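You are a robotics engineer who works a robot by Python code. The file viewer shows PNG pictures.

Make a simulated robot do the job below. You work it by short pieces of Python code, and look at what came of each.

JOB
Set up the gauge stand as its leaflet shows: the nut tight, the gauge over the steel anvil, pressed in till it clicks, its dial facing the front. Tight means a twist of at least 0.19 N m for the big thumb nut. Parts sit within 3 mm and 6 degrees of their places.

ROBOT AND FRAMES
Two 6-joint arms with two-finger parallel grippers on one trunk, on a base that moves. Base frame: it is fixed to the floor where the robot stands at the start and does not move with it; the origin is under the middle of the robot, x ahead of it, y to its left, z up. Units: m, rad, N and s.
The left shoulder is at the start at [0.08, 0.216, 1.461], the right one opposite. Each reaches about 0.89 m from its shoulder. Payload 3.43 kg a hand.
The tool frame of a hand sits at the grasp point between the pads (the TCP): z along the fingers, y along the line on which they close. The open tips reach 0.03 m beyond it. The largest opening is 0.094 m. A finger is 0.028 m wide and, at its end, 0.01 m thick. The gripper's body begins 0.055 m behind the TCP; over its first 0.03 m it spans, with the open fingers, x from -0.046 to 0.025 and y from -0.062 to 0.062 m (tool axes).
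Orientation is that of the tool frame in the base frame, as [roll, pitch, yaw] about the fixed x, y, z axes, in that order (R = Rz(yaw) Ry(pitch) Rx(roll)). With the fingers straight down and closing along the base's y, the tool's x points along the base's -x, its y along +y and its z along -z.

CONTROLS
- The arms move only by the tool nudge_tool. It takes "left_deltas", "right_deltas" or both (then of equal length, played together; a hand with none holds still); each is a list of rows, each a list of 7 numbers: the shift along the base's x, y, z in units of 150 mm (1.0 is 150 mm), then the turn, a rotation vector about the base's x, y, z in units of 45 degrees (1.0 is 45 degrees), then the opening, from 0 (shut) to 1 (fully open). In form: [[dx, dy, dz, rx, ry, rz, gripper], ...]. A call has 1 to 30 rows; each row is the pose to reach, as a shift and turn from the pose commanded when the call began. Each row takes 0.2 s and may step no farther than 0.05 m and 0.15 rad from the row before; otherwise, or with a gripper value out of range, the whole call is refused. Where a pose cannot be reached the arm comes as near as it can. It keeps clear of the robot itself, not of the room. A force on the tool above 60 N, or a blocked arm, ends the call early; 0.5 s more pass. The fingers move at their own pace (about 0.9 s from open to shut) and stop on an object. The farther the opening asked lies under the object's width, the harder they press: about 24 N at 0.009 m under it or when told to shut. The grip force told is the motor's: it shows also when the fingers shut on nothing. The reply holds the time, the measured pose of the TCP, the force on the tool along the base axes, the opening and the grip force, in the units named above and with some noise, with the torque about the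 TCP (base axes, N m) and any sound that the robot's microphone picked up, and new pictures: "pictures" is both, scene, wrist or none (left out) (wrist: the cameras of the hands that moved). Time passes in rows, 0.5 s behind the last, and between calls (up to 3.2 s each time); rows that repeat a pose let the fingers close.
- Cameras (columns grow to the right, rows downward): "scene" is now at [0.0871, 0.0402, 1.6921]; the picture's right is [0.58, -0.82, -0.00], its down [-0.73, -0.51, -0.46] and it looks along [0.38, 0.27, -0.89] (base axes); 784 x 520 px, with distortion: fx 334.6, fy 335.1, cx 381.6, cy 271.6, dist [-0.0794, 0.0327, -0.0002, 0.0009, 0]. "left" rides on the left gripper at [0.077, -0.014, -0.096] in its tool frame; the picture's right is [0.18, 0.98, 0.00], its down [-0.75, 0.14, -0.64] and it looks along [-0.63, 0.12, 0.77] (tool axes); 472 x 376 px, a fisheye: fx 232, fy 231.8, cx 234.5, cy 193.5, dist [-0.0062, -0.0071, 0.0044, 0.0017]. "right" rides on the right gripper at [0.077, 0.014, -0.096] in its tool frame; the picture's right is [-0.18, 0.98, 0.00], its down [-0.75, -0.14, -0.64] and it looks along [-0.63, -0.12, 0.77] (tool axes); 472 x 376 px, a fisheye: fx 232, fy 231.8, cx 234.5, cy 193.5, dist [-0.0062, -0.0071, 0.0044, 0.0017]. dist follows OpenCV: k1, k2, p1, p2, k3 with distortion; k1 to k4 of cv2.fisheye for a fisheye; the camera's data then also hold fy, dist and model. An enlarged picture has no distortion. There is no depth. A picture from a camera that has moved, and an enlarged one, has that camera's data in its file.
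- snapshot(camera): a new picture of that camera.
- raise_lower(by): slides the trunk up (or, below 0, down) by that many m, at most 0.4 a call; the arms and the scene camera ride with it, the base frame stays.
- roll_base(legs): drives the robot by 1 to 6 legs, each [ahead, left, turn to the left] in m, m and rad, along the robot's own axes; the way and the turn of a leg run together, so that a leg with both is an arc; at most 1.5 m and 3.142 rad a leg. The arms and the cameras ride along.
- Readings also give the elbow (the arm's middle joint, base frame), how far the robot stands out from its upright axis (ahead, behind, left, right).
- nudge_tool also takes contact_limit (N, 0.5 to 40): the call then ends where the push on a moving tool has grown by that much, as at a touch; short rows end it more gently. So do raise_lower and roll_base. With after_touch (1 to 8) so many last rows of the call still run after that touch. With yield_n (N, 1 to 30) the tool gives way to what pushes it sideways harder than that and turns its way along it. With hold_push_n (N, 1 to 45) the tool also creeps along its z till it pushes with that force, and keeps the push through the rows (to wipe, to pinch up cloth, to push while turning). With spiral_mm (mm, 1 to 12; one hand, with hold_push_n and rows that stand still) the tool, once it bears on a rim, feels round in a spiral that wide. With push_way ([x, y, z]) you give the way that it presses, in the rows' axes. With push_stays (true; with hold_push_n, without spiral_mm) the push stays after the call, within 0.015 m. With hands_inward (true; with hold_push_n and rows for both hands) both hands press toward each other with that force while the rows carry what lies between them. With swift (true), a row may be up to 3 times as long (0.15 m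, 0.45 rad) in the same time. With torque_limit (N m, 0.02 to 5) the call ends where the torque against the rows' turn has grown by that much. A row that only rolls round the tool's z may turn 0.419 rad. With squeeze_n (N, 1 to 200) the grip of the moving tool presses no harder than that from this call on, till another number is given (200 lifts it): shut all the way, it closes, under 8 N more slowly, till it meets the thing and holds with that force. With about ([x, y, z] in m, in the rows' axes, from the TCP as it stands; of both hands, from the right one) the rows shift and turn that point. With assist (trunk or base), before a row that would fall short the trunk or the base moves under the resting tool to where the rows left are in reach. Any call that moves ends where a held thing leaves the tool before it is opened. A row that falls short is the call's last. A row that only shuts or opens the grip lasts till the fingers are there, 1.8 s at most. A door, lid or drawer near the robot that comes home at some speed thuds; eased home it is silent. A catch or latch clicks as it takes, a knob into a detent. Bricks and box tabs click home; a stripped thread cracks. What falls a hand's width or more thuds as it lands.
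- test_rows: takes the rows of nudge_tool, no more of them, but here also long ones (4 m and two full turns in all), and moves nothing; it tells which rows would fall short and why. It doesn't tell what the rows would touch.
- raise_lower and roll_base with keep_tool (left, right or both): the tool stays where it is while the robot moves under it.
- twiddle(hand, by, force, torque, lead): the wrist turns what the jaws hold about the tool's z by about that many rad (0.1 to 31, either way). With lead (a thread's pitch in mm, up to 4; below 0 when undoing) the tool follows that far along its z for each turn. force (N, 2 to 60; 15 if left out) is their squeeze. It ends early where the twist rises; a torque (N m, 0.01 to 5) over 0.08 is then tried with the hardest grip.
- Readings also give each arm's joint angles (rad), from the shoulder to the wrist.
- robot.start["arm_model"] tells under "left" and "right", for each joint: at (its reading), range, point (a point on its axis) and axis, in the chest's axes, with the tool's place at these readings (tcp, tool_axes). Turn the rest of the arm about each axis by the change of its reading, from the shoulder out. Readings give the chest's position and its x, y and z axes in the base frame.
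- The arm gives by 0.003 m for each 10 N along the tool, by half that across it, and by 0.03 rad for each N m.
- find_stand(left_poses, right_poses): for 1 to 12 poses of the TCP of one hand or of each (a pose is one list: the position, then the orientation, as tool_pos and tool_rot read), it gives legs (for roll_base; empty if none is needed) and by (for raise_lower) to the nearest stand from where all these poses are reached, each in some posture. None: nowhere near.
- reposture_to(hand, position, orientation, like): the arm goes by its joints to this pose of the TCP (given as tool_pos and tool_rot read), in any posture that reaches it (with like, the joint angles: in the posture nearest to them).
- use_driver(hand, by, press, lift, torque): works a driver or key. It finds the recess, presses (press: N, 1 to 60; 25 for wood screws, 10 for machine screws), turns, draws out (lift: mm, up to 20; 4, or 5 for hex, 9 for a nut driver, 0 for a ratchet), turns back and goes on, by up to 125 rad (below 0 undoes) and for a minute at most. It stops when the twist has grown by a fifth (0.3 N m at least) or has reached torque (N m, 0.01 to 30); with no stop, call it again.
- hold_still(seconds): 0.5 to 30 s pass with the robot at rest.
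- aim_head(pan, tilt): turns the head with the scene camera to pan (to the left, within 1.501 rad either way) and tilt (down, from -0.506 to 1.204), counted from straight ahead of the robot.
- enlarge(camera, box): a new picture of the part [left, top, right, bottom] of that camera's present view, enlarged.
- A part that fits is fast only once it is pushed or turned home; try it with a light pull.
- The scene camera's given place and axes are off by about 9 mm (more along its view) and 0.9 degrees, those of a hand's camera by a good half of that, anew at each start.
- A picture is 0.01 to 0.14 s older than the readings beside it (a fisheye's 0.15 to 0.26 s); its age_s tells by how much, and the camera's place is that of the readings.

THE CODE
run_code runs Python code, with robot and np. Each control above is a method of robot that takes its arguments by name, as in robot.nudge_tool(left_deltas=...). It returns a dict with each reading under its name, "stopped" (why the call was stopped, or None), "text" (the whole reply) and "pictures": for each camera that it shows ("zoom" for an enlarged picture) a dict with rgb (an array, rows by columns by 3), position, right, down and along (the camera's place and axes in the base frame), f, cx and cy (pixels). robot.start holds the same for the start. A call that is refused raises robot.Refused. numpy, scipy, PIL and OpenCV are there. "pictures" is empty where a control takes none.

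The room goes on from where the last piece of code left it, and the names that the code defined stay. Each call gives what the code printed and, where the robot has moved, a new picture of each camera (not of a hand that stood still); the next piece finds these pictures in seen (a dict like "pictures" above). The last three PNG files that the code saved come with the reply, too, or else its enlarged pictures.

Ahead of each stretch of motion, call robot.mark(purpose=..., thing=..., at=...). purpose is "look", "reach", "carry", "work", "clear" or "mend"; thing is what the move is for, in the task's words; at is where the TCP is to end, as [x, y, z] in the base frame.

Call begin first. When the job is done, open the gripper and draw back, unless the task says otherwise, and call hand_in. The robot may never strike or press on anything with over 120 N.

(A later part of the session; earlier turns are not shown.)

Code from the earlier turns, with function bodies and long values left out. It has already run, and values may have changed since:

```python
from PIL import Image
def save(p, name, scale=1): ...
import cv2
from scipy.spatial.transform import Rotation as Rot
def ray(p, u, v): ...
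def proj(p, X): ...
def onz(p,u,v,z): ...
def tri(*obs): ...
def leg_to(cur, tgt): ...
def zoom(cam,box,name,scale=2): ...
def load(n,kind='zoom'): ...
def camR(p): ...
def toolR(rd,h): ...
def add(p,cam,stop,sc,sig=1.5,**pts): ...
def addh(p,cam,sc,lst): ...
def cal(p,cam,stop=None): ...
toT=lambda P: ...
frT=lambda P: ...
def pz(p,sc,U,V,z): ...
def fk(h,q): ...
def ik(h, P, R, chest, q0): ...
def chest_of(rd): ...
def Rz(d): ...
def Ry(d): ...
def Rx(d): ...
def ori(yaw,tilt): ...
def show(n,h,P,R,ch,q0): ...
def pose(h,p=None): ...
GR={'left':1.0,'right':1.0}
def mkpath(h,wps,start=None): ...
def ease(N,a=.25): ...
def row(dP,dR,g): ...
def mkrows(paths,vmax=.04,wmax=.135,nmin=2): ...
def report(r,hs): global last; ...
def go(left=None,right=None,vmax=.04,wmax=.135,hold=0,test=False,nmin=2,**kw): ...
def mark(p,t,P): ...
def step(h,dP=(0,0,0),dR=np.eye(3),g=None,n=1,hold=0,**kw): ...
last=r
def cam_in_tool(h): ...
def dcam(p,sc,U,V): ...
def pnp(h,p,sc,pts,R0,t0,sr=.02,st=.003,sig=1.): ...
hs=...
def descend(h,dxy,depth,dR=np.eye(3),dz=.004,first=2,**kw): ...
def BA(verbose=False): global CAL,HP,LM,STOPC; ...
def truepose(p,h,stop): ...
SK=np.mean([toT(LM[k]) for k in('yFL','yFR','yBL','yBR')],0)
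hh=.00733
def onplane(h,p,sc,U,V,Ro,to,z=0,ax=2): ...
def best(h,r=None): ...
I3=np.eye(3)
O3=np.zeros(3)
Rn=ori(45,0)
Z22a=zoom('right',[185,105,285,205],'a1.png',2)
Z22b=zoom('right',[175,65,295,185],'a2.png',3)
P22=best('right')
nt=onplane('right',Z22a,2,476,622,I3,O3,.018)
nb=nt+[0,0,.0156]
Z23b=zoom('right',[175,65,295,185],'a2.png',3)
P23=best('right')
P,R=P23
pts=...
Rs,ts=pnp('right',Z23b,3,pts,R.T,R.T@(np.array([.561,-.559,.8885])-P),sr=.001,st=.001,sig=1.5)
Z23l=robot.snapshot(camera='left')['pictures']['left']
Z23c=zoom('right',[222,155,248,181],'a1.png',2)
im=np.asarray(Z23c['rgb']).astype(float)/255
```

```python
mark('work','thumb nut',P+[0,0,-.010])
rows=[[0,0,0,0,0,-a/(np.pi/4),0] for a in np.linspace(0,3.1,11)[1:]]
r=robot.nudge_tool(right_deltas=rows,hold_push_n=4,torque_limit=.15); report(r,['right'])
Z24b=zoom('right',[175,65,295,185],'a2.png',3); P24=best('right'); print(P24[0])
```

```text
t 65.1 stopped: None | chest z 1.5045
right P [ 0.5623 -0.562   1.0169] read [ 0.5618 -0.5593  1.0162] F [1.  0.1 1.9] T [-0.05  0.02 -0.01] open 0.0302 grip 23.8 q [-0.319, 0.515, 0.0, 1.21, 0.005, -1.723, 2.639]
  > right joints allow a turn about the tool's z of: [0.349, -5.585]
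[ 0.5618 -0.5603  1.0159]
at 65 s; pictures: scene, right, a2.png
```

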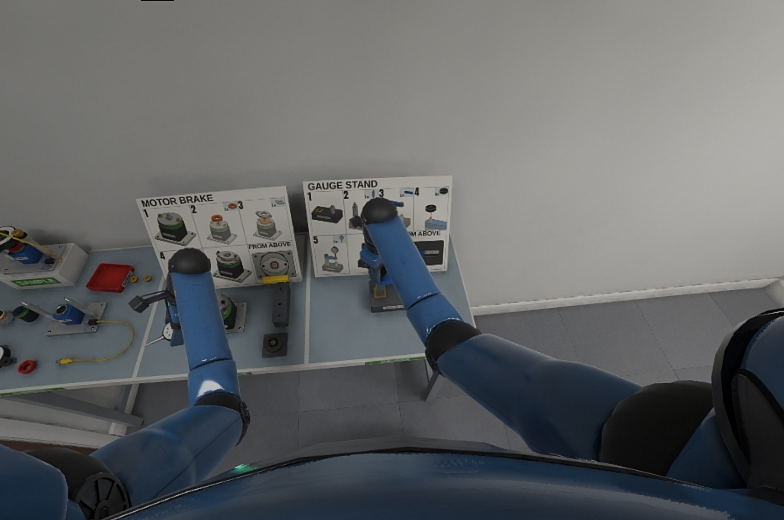

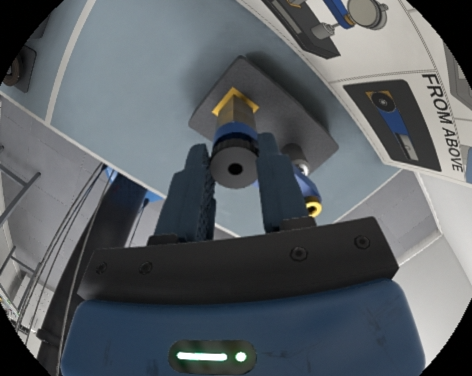

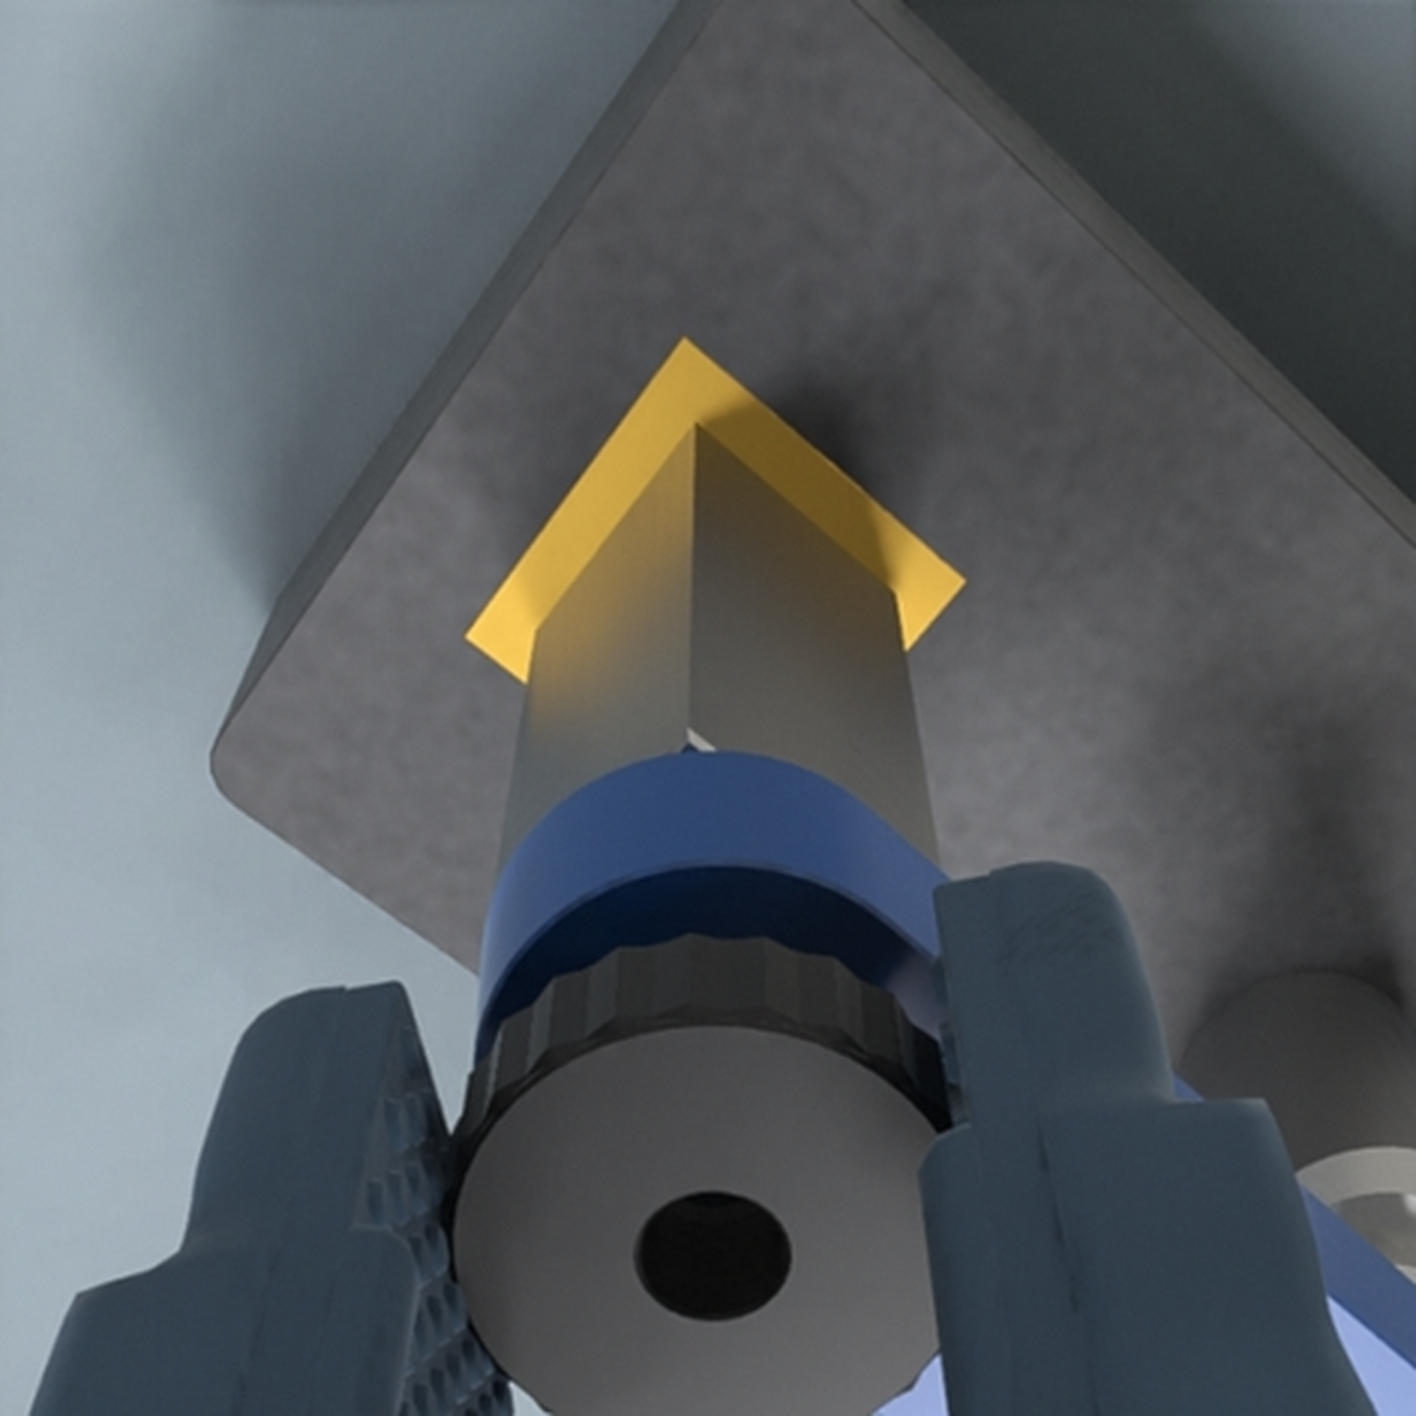

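```python
P,R=P24
pts=[((hs,hs,0),(684,337)),((-hs,hs,0),(464,637)),((hs,-hs,0),(967,581)),((.012,.012,.0004),(696,423)),((.012,.012,.0696),(688,728))]
Rs,ts=pnp('right',Z24b,3,pts,R.T,R.T@(np.array([.5622,-.5607,.8889])-P),sr=.001,st=.001,sig=1.5)
print('socket seen',P+R@ts,'nut bottom in socket frame',Rs.T@(nb-ts))
r=robot.twiddle(hand='right',by=31,force=12,torque=0.3,lead=1.25); report(r,['right'])
Z25b=zoom('right',[175,65,295,185],'a2.png',3); P25=best('right'); print(P25[0])
```

```text
pnp dt mm [-0.22  0.1  -1.13] drot deg [0.07 0.18 0.16] res 8.12
socket seen [ 0.5621 -0.5609  0.89  ] nut bottom in socket frame [-0.0002  0.0005  0.0923]
t 124.5 stopped: None | chest z 1.5045
right P [ 0.5626 -0.5625  1.0102] read [ 0.5617 -0.5626  1.0091] F [ 0.2  1.  -0.3] T [-0.06 -0.01 -0.01] open 0.0476 grip 0.1 q [-0.309, 0.517, 0.0, 1.19, 0.021, -1.712, 2.646]
  > left_mean force: [0.04, -0.05, -1.43]
  > right_mean force: [0.02, 0.11, -0.76]
  > fingers rolled: 25.133
  > strokes: 9
[ 0.5619 -0.5622  1.0096]
at 125 s; pictures: scene, right, a2.png
```

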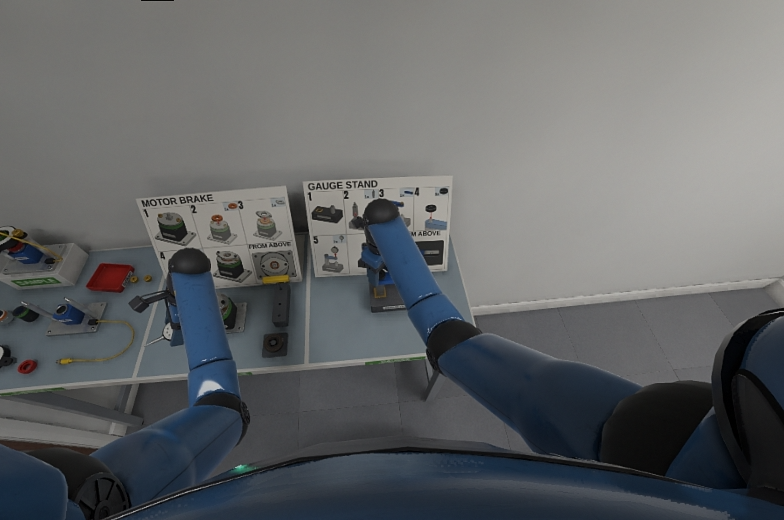

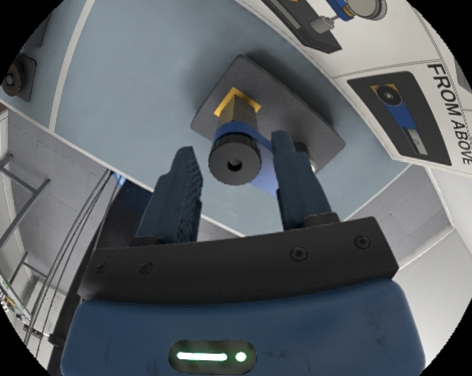

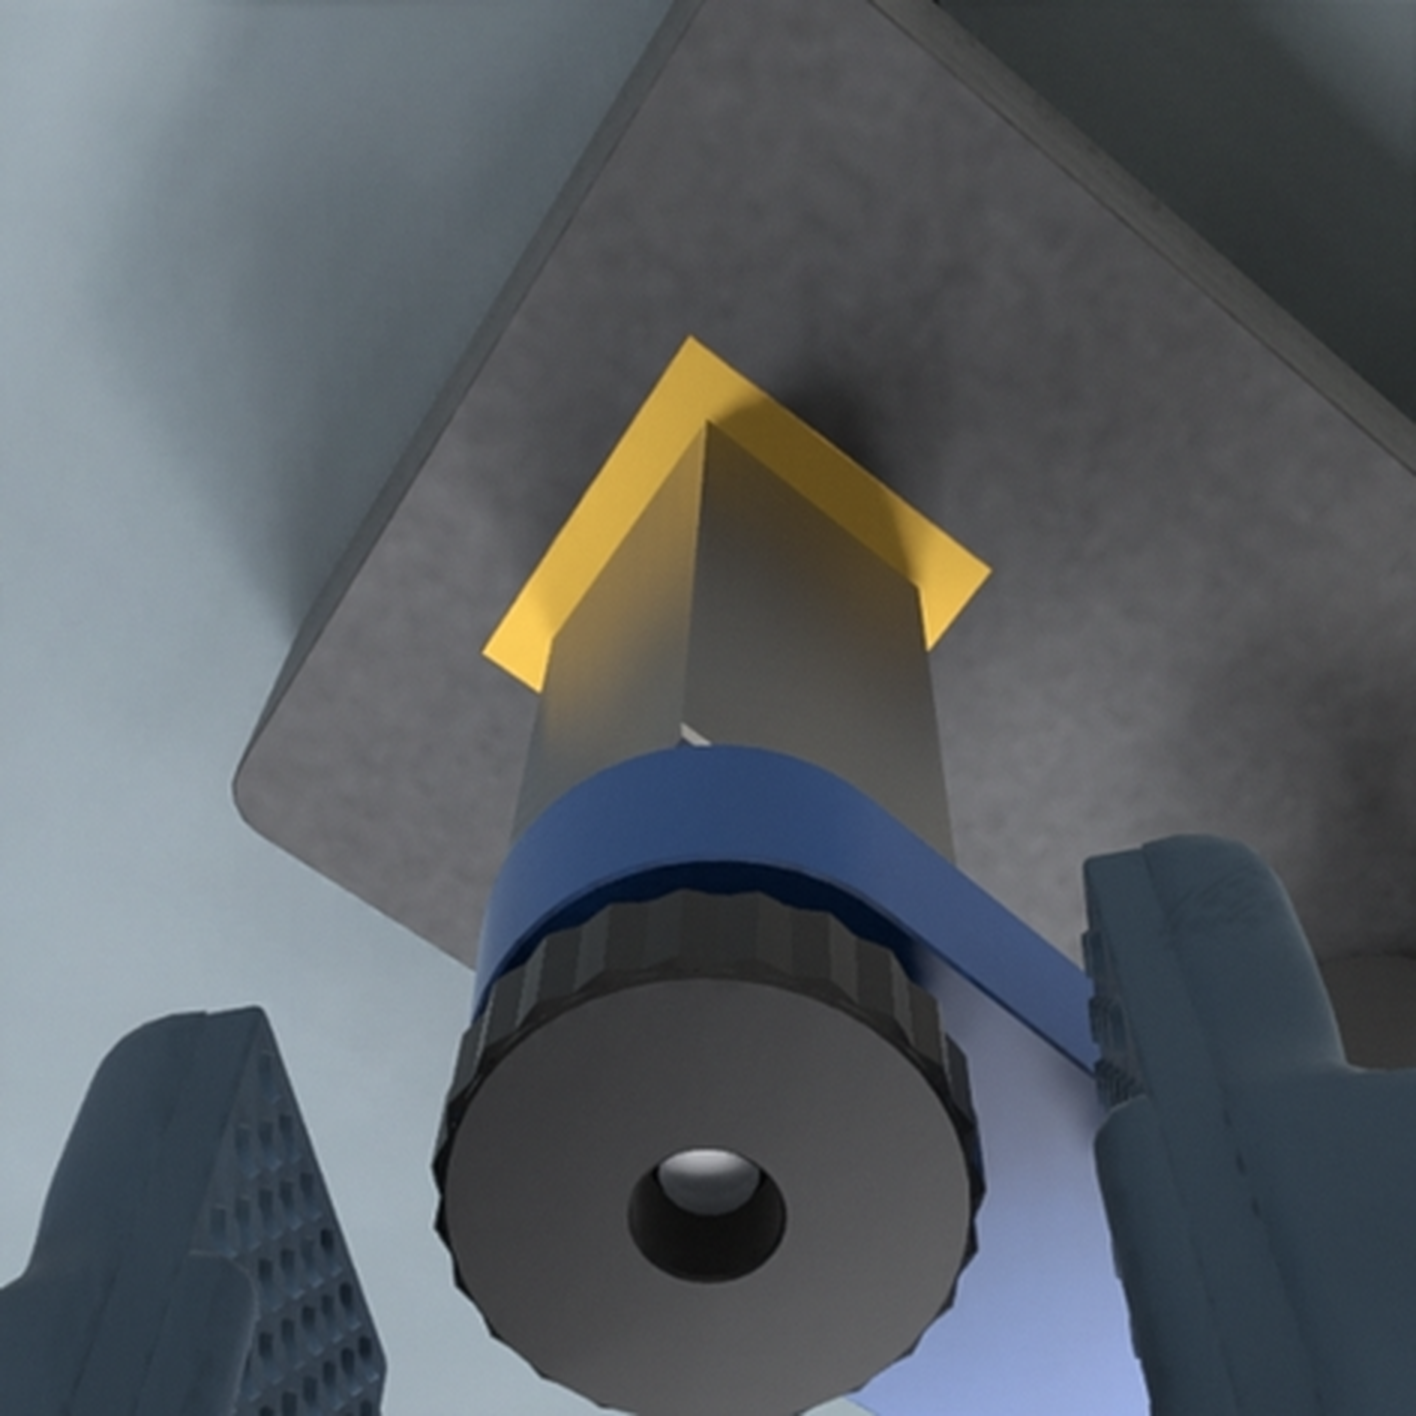

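```python
print(last['text'])
P,R=P25; print('tool z',R[:,2])
pts=[((hs,hs,0),(689,335)),((-hs,hs,0),(482,654)),((hs,-hs,0),(993,571)),((.012,.012,.0004),(707,419)),((.012,.012,.0696),(682,723))]
for X,(U,V) in pts: print(onplane('right',Z25b,3,U,V,R.T,R.T@(-P),SK[2]+X[2])-X)
for z in (.0165,.0175,.0185,.0195):
    c=onplane('right',Z25b,3,707,1215,I3,O3,z)
    print(z,c,[np.linalg.norm((onplane('right',Z25b,3,U,V,I3,O3,z+.0008)-c)[:2]).round(4) for U,V in [(431,1167),(433,1227),(987,1187),(977,1247)]],P+R@c)
Z25s=zoom('scene',[345,245,435,320],'a2.png',2)
Z25l=zoom('left',[130,20,370,260],'a0.png',2)
```

```text
t: 124.5
left_tool_pos: [0.3048, 0.3218, 1.0273]
left_tool_rot: [-3.141, -0.609, 2.942]
left_force: [0.7, 0.5, -1.1]
left_mean force: [0.04, -0.05, -1.43]
left_torque: [0.01, 0.01, -0.04]
left_opening: 0.055
left_gripper_force: 23.7
left_joint angles: [0.298, 0.269, 0.0, 1.508, -0.623, -1.815, -1.585]
left_elbow: [0.3177, -0.0038, 1.1679]
right_tool_pos: [0.7854, 0.1235, 1.0091]
right_tool_rot: [-3.12, -0.007, 1.753]
right_force: [-0.7, 0.8, -0.3]
right_mean force: [0.02, 0.11, -0.76]
right_torque: [-0.03, -0.05, -0.01]
right_opening: 0.0476
right_gripper_force: 0.1
right_joint angles: [-0.309, 0.517, 0.0, 1.19, 0.021, -1.712, 2.646]
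right_elbow: [0.6904, -0.1807, 1.2107]
trunk travel left (down, up): [-0.837, 0.003]
robot x, y, heading: [0.4055, -0.3203, 0.94]
stands out: [0.675, 0.383, 0.496, 0.325]
chest position: [0.4019, -0.3191, 1.5045]
chest axes: [[0.5858, 0.8105, -0.0003], [-0.8105, 0.5858, -0.0002], [0.0, 0.0004, 1.0]]
head pan, tilt: [-0.099, 1.002]
fingers rolled: 25.133
strokes: 9
tool z [-0.0119  0.018  -0.9998]
[ 0.5629 -0.5612  0.8889]
[ 0.5631 -0.5613  0.8889]
[ 0.563  -0.5611  0.8889]
[ 0.5633 -0.5614  0.8889]
[ 0.5633 -0.5615  0.8889]
0.0165 [0.0032 0.0008 0.0165] [np.float64(0.0158), np.float64(0.0158), np.float64(0.0159), np.float64(0.0158)] [ 0.5645 -0.5602  0.9931]
0.0175 [0.0026 0.0007 0.0175] [np.float64(0.0159), np.float64(0.0159), np.float64(0.0161), np.float64(0.016)] [ 0.564  -0.5605  0.9921]
0.0185 [0.0019 0.0006 0.0185] [np.float64(0.0161), np.float64(0.0161), np.float64(0.0162), np.float64(0.0161)] [ 0.5635 -0.5609  0.9911]
0.0195 [0.0013 0.0004 0.0195] [np.float64(0.0162), np.float64(0.0162), np.float64(0.0163), np.float64(0.0162)] [ 0.5629 -0.5612  0.9901]
at 125 s; pictures: a2.png, a0.png
```

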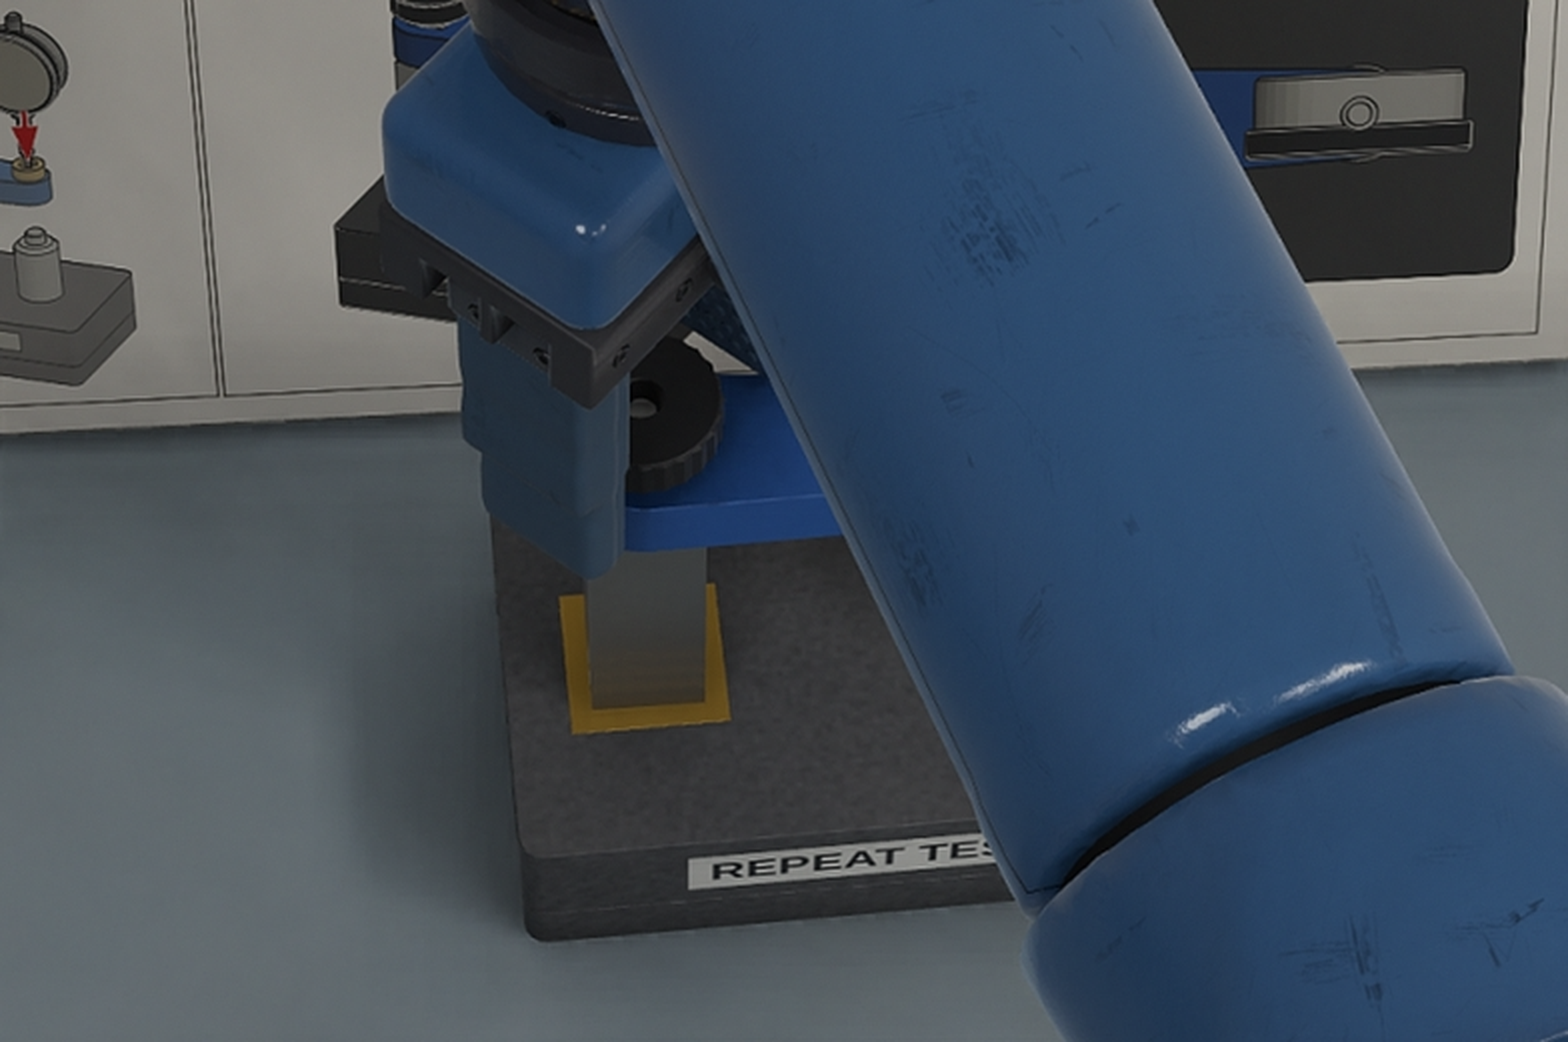

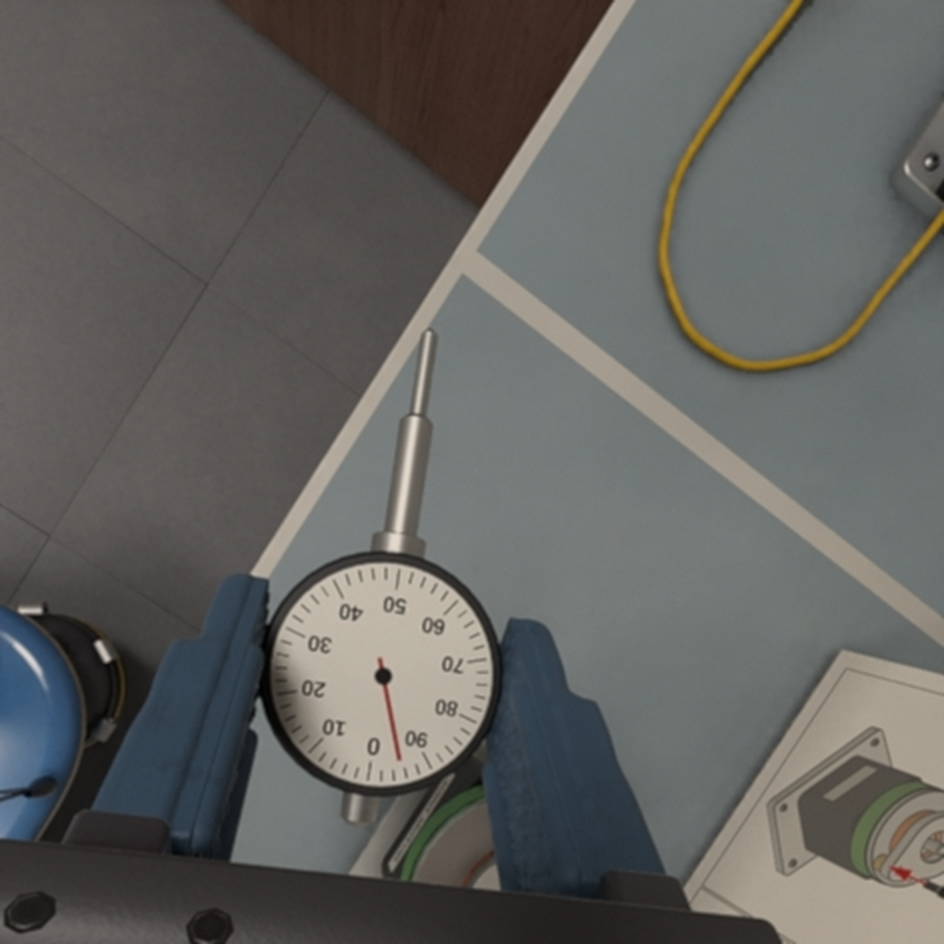

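```python
fix=Rot.align_vectors([[0,0,-1.]],[R[:,2]])[0]
d=np.array([.5634-P[0],-.5611-P[1],.0006]); print(d,fix.as_rotvec(degrees=True))
mark('work','thumb nut',P+d)
rows=[row(d,(Rot.from_rotvec([0,0,.14])*fix).as_matrix(),.5)]+[row(d,(Rot.from_rotvec([0,0,a])*fix).as_matrix(),.5) for a in np.linspace(.14,3.1,9)[1:]]
r=robot.nudge_tool(right_deltas=rows); GR['right']=.5; report(r,['right'])
Z26b=zoom('right',[175,65,295,185],'a1.png',2); P26=best('right'); print(P26[0],P26[1][:,2])
r=robot.twiddle(hand='right',by=16,force=12,torque=0.3,lead=1.25); report(r,['right'])
Z27b=zoom('right',[175,65,295,185],'a2.png',3); P27=best('right'); print(P27[0],P27[1][:,2])
```

```text
[0.0015 0.0011 0.0006] [-1.0298 -0.6819  0.    ]
t 126.8 stopped: None | chest z 1.5045
right P [ 0.5625 -0.56    1.0101] read [ 0.5613 -0.5598  1.01  ] F [-0.5  0.1 -1. ] T [-0.03 -0.02  0.01] open 0.0476 grip 0.1 q [-0.318, 0.518, 0.0, 1.187, 0.009, -1.709, -0.45]
  > right joints allow a turn about the tool's z of: [3.316, -2.443]
[ 0.5618 -0.5597  1.0096] [-0.0062  0.0072 -1.    ]
t 144.9 stopped: it turns too hard, or the strokes slip, at about 0.27 N m | chest z 1.5045
right P [ 0.5631 -0.5612  1.0091] read [ 0.5624 -0.5594  1.0092] F [ 0.7 -0.8  0.3] T [ 0.01 -0.04  0.  ] open 0.0472 grip 0.1 q [-0.321, 0.513, 0.0, 1.192, -0.002, -1.702, 0.403]
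  > left_mean force: [0.26, 0.29, -1.44]
  > right_mean force: [0.1, -0.86, 0.86]
  > fingers rolled: 3.473
  > strokes: 4
  > stopped: it turns too hard, or the strokes slip, at about 0.27 N m
[ 0.5624 -0.5602  1.0087] [ 0.0037  0.0002 -1.    ]
at 145 s; pictures: scene, right, a1.png, a2.png
```

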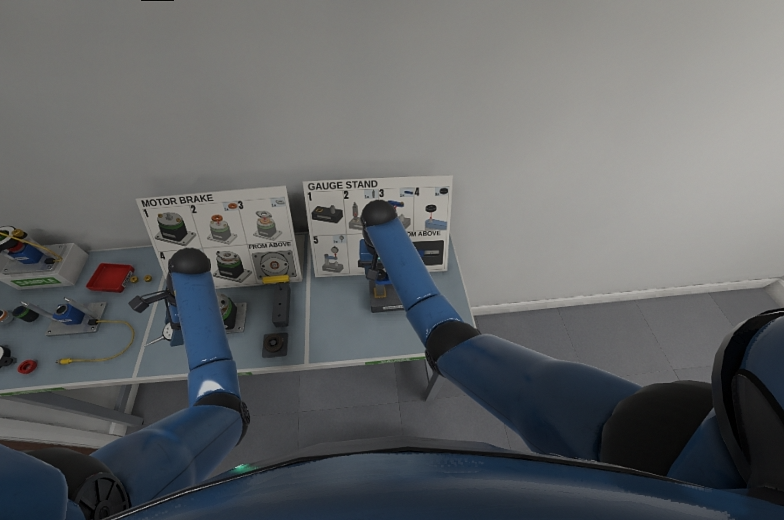

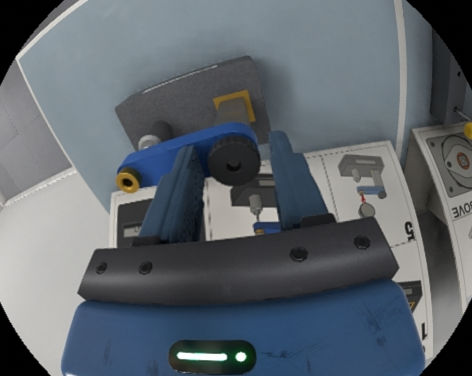

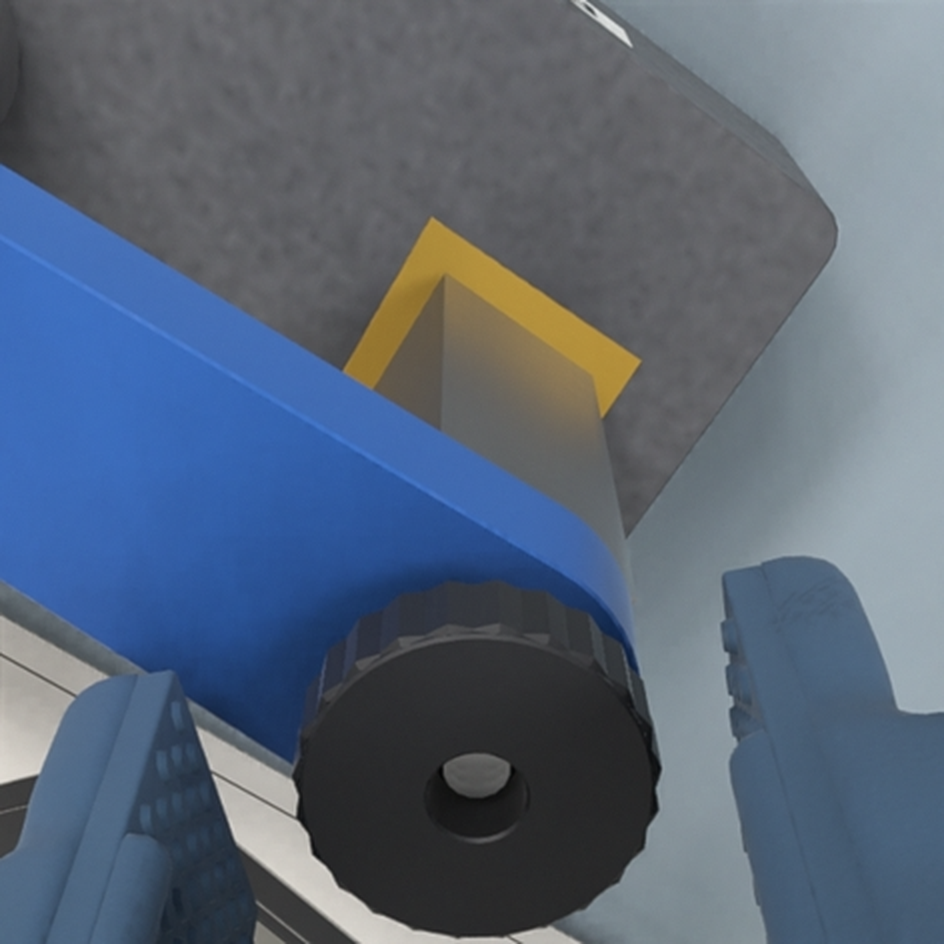

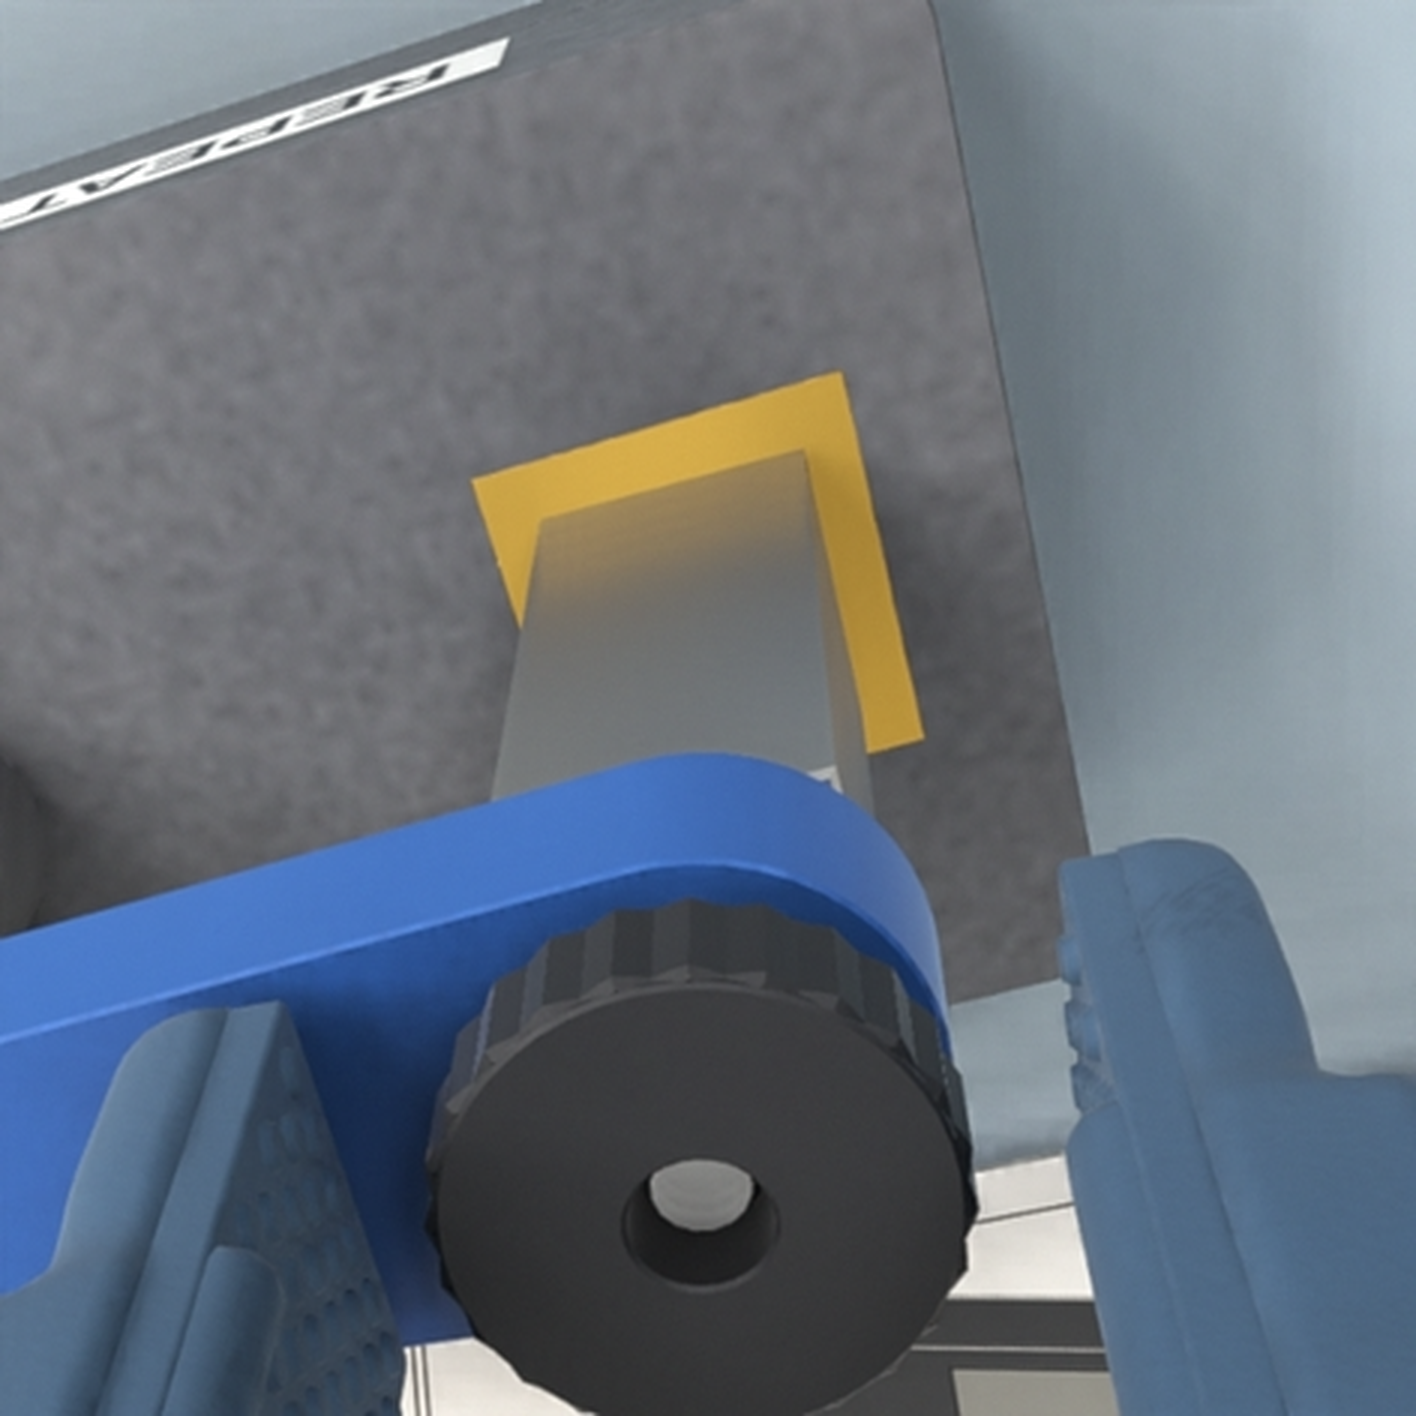

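```python
P,R=P27
for z in (.0175,.0185):
    c=onplane('right',Z27b,3,700,1224,I3,O3,z); print(z,c,P+R@c,[np.linalg.norm((onplane('right',Z27b,3,U,V,I3,O3,z+.0008)-c)[:2]).round(4) for U,V in [(423,1228),(979,1209)]])
mark('work','thumb nut',P)
rows=[[0,0,0,0,0,0,0]]*2+[[0,0,0,0,0,-a/(np.pi/4),0] for a in np.linspace(0,.10,21)[1:]]
r=robot.nudge_tool(right_deltas=rows,torque_limit=.32,squeeze_n=200); GR['right']=0; report(r,['right'])
Z28b=zoom('right',[175,65,295,185],'a2.png',3)
```

```text
0.0175 [0.002  0.0002 0.0175] [ 0.5604 -0.5598  0.9912] [np.float64(0.0161), np.float64(0.0161)]
0.0185 [0.0014 0.     0.0185] [ 0.561  -0.56    0.9902] [np.float64(0.0162), np.float64(0.0162)]
t 152.3 stopped: None | chest z 1.5045
right P [ 0.5631 -0.5612  1.0099] read [ 0.5621 -0.5599  1.0095] F [ 1.6 -1.3  0.5] T [ 0.   -0.04  0.2 ] open 0.0306 grip 24.1 q [-0.323, 0.513, 0.0, 1.196, -0.005, -1.703, 0.494]
  > right joints allow a turn about the tool's z of: [2.443, -3.491]
at 152 s; pictures: scene, right, a2.png
```

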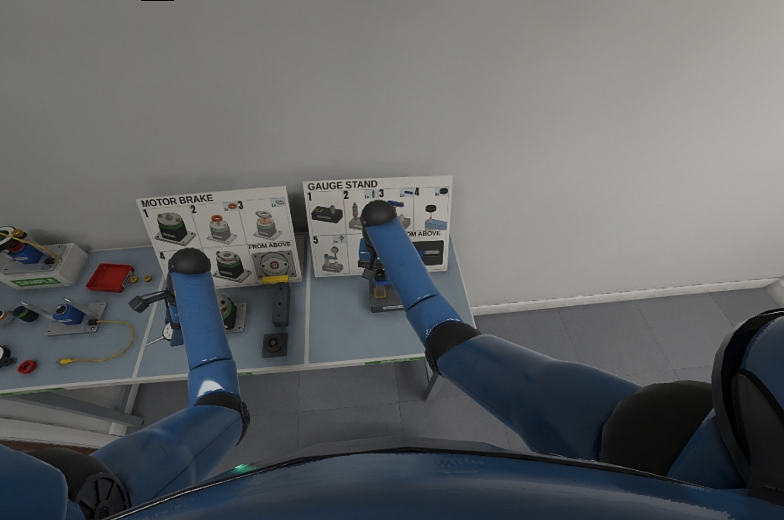

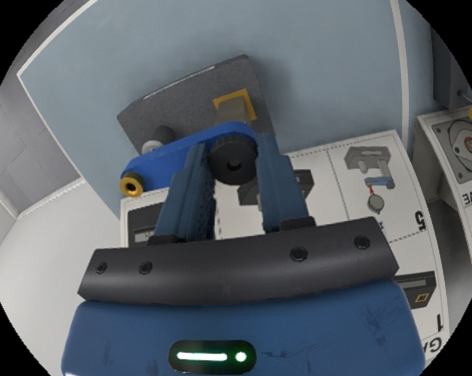

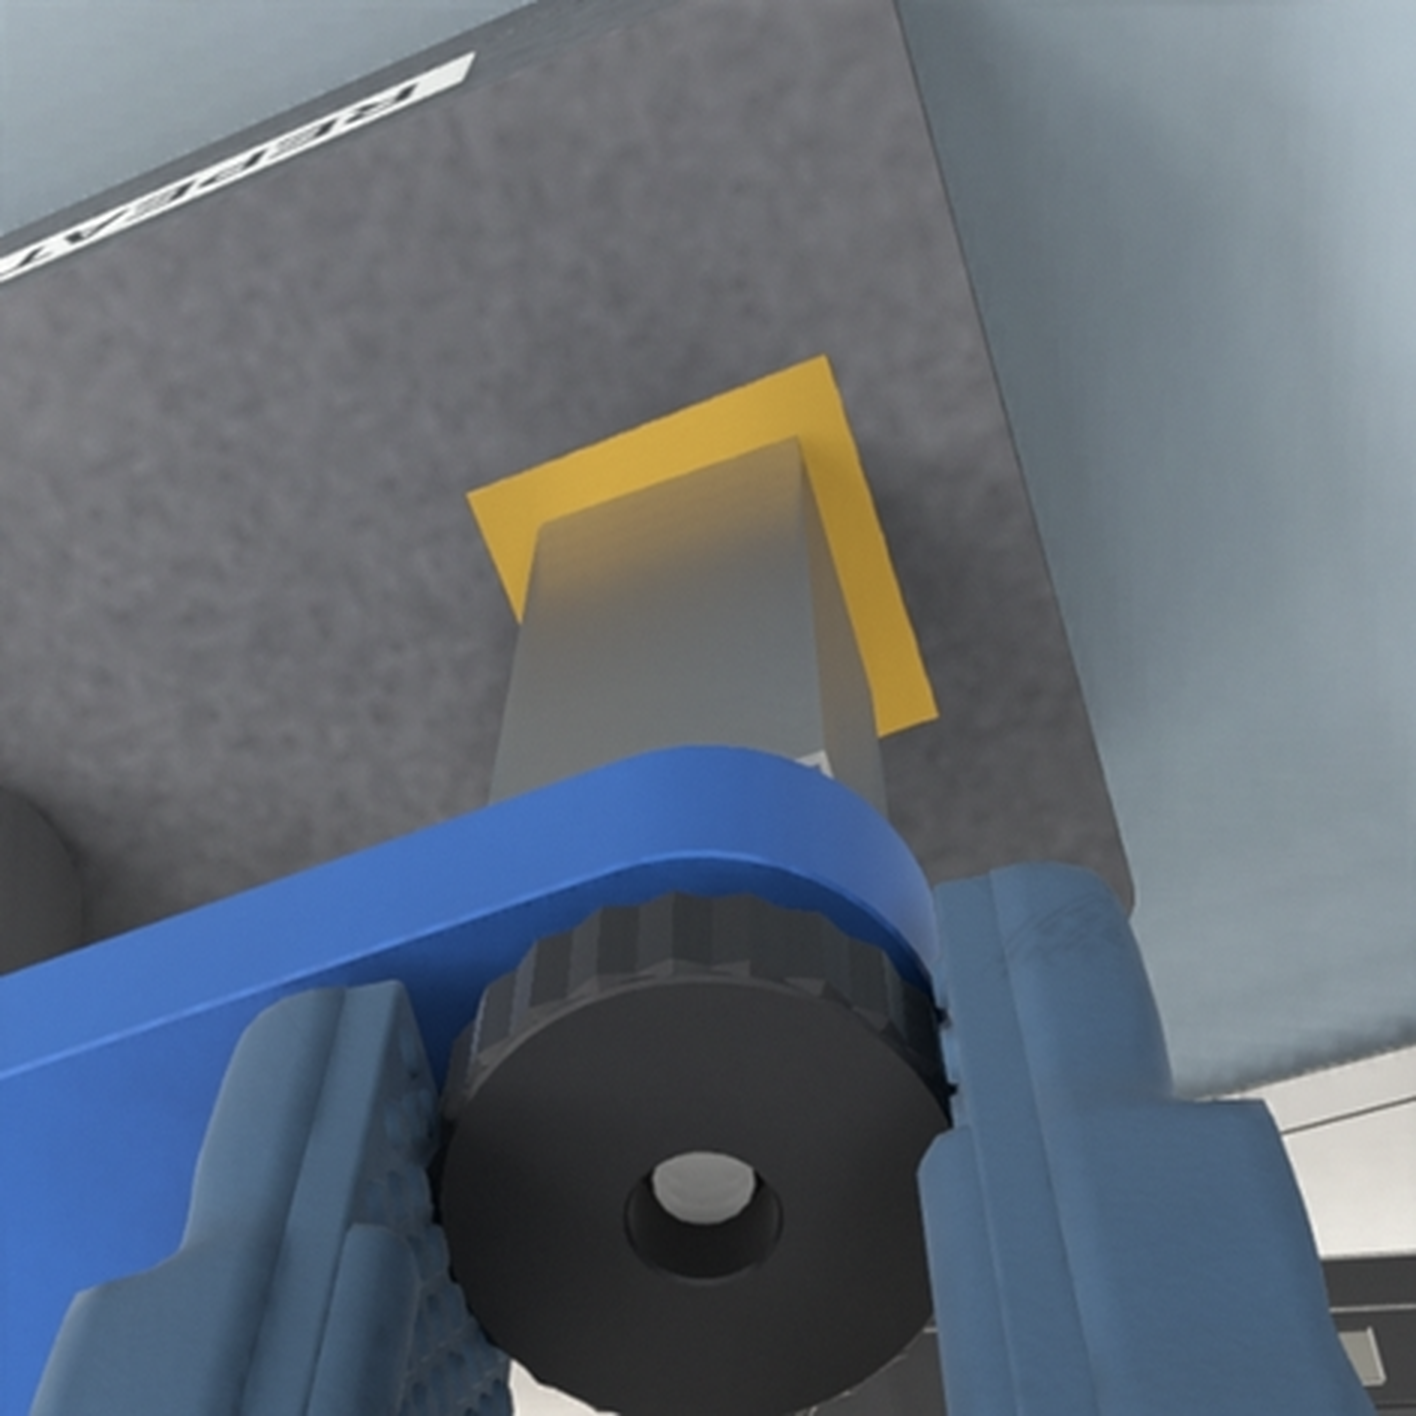

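```python
def rectify(h,p,z,c,half=.02,n=800):
    Rc_,pc_=cam_in_tool(h); g=np.linspace(-half,half,n); Y,X=np.meshgrid(g,-g)
    Q=np.stack([X+c[0],Y+c[1],np.full_like(X,z)],-1)-pc_; q=Q@Rc_
    return cv2.remap(np.asarray(p['rgb']).astype(np.uint8),(q[...,0]/q[...,2]*p['f']+p['cx']).astype(np.float32),(q[...,1]/q[...,2]*p['f']+p['cy']).astype(np.float32),cv2.INTER_CUBIC)
def ang(a,b): d=b-a; return np.degrees(np.arctan2(d[1],d[0]))
for Z,cpx,kn,pl,col,armE in [(Z27b,(700,1224),[(615,909),(688,897),(767,903),(838,926)],[(471,480),(841,372)],[(540,519),(805,449)],[(0,1040),(600,874)]),
                        (Z28b,(703,1215),[(601,908),(673,892),(752,894),(824,913)],[(467,494),(825,354)],[(539,524),(798,436)],[(0,1078),(600,871)])]:
    c=onplane('right',Z,3,*cpx,I3,O3,.0178)
    print('knurl',[ang(c,onplane('right',Z,3,*k,I3,O3,.0178+.0088)).round(1) for k in kn],
      'plate',ang(*[onplane('right',Z,3,*k,I3,O3,.12) for k in pl]).round(2),'col',ang(*[onplane('right',Z,3,*k,I3,O3,.12) for k in col]).round(2),'arm',ang(*[onplane('right',Z,3,*k,I3,O3,.0335) for k in armE]).round(2))
print(last['right_torque'],last['right_force'])
```

```text
knurl [np.float64(-6.5), np.float64(8.4), np.float64(24.4), np.float64(39.5)] plate 85.6 col 86.77 arm 84.61
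knurl [np.float64(-10.5), np.float64(4.7), np.float64(20.8), np.float64(36.1)] plate 80.82 col 82.99 arm 80.94
[0.03, -0.02, 0.2] [2.0, 0.5, 0.5]
at 152 s; pictures: none, as the robot has not moved
```

```python
r=step('right',dR=Rz(2.9),n=3)
Z29b=zoom('right',[175,65,295,185],'a1.png',3)
Z29c=zoom('right',[100,120,190,210],'a2.png',2)
```

```text
t 153.1 stopped: None | chest z 1.5046
right P [ 0.5647 -0.5608  1.0093] read [ 0.5627 -0.5599  1.0086] F [-1.1 -0.5  1.3] T [-0.04  0.08 -0.01] open 0.0306 grip 23.7 q [-0.321, 0.517, 0.0, 1.187, -0.003, -1.703, 0.457]
  > right joints allow a turn about the tool's z of: [2.443, -3.316]
at 153 s; pictures: scene, a1.png, a2.png
```

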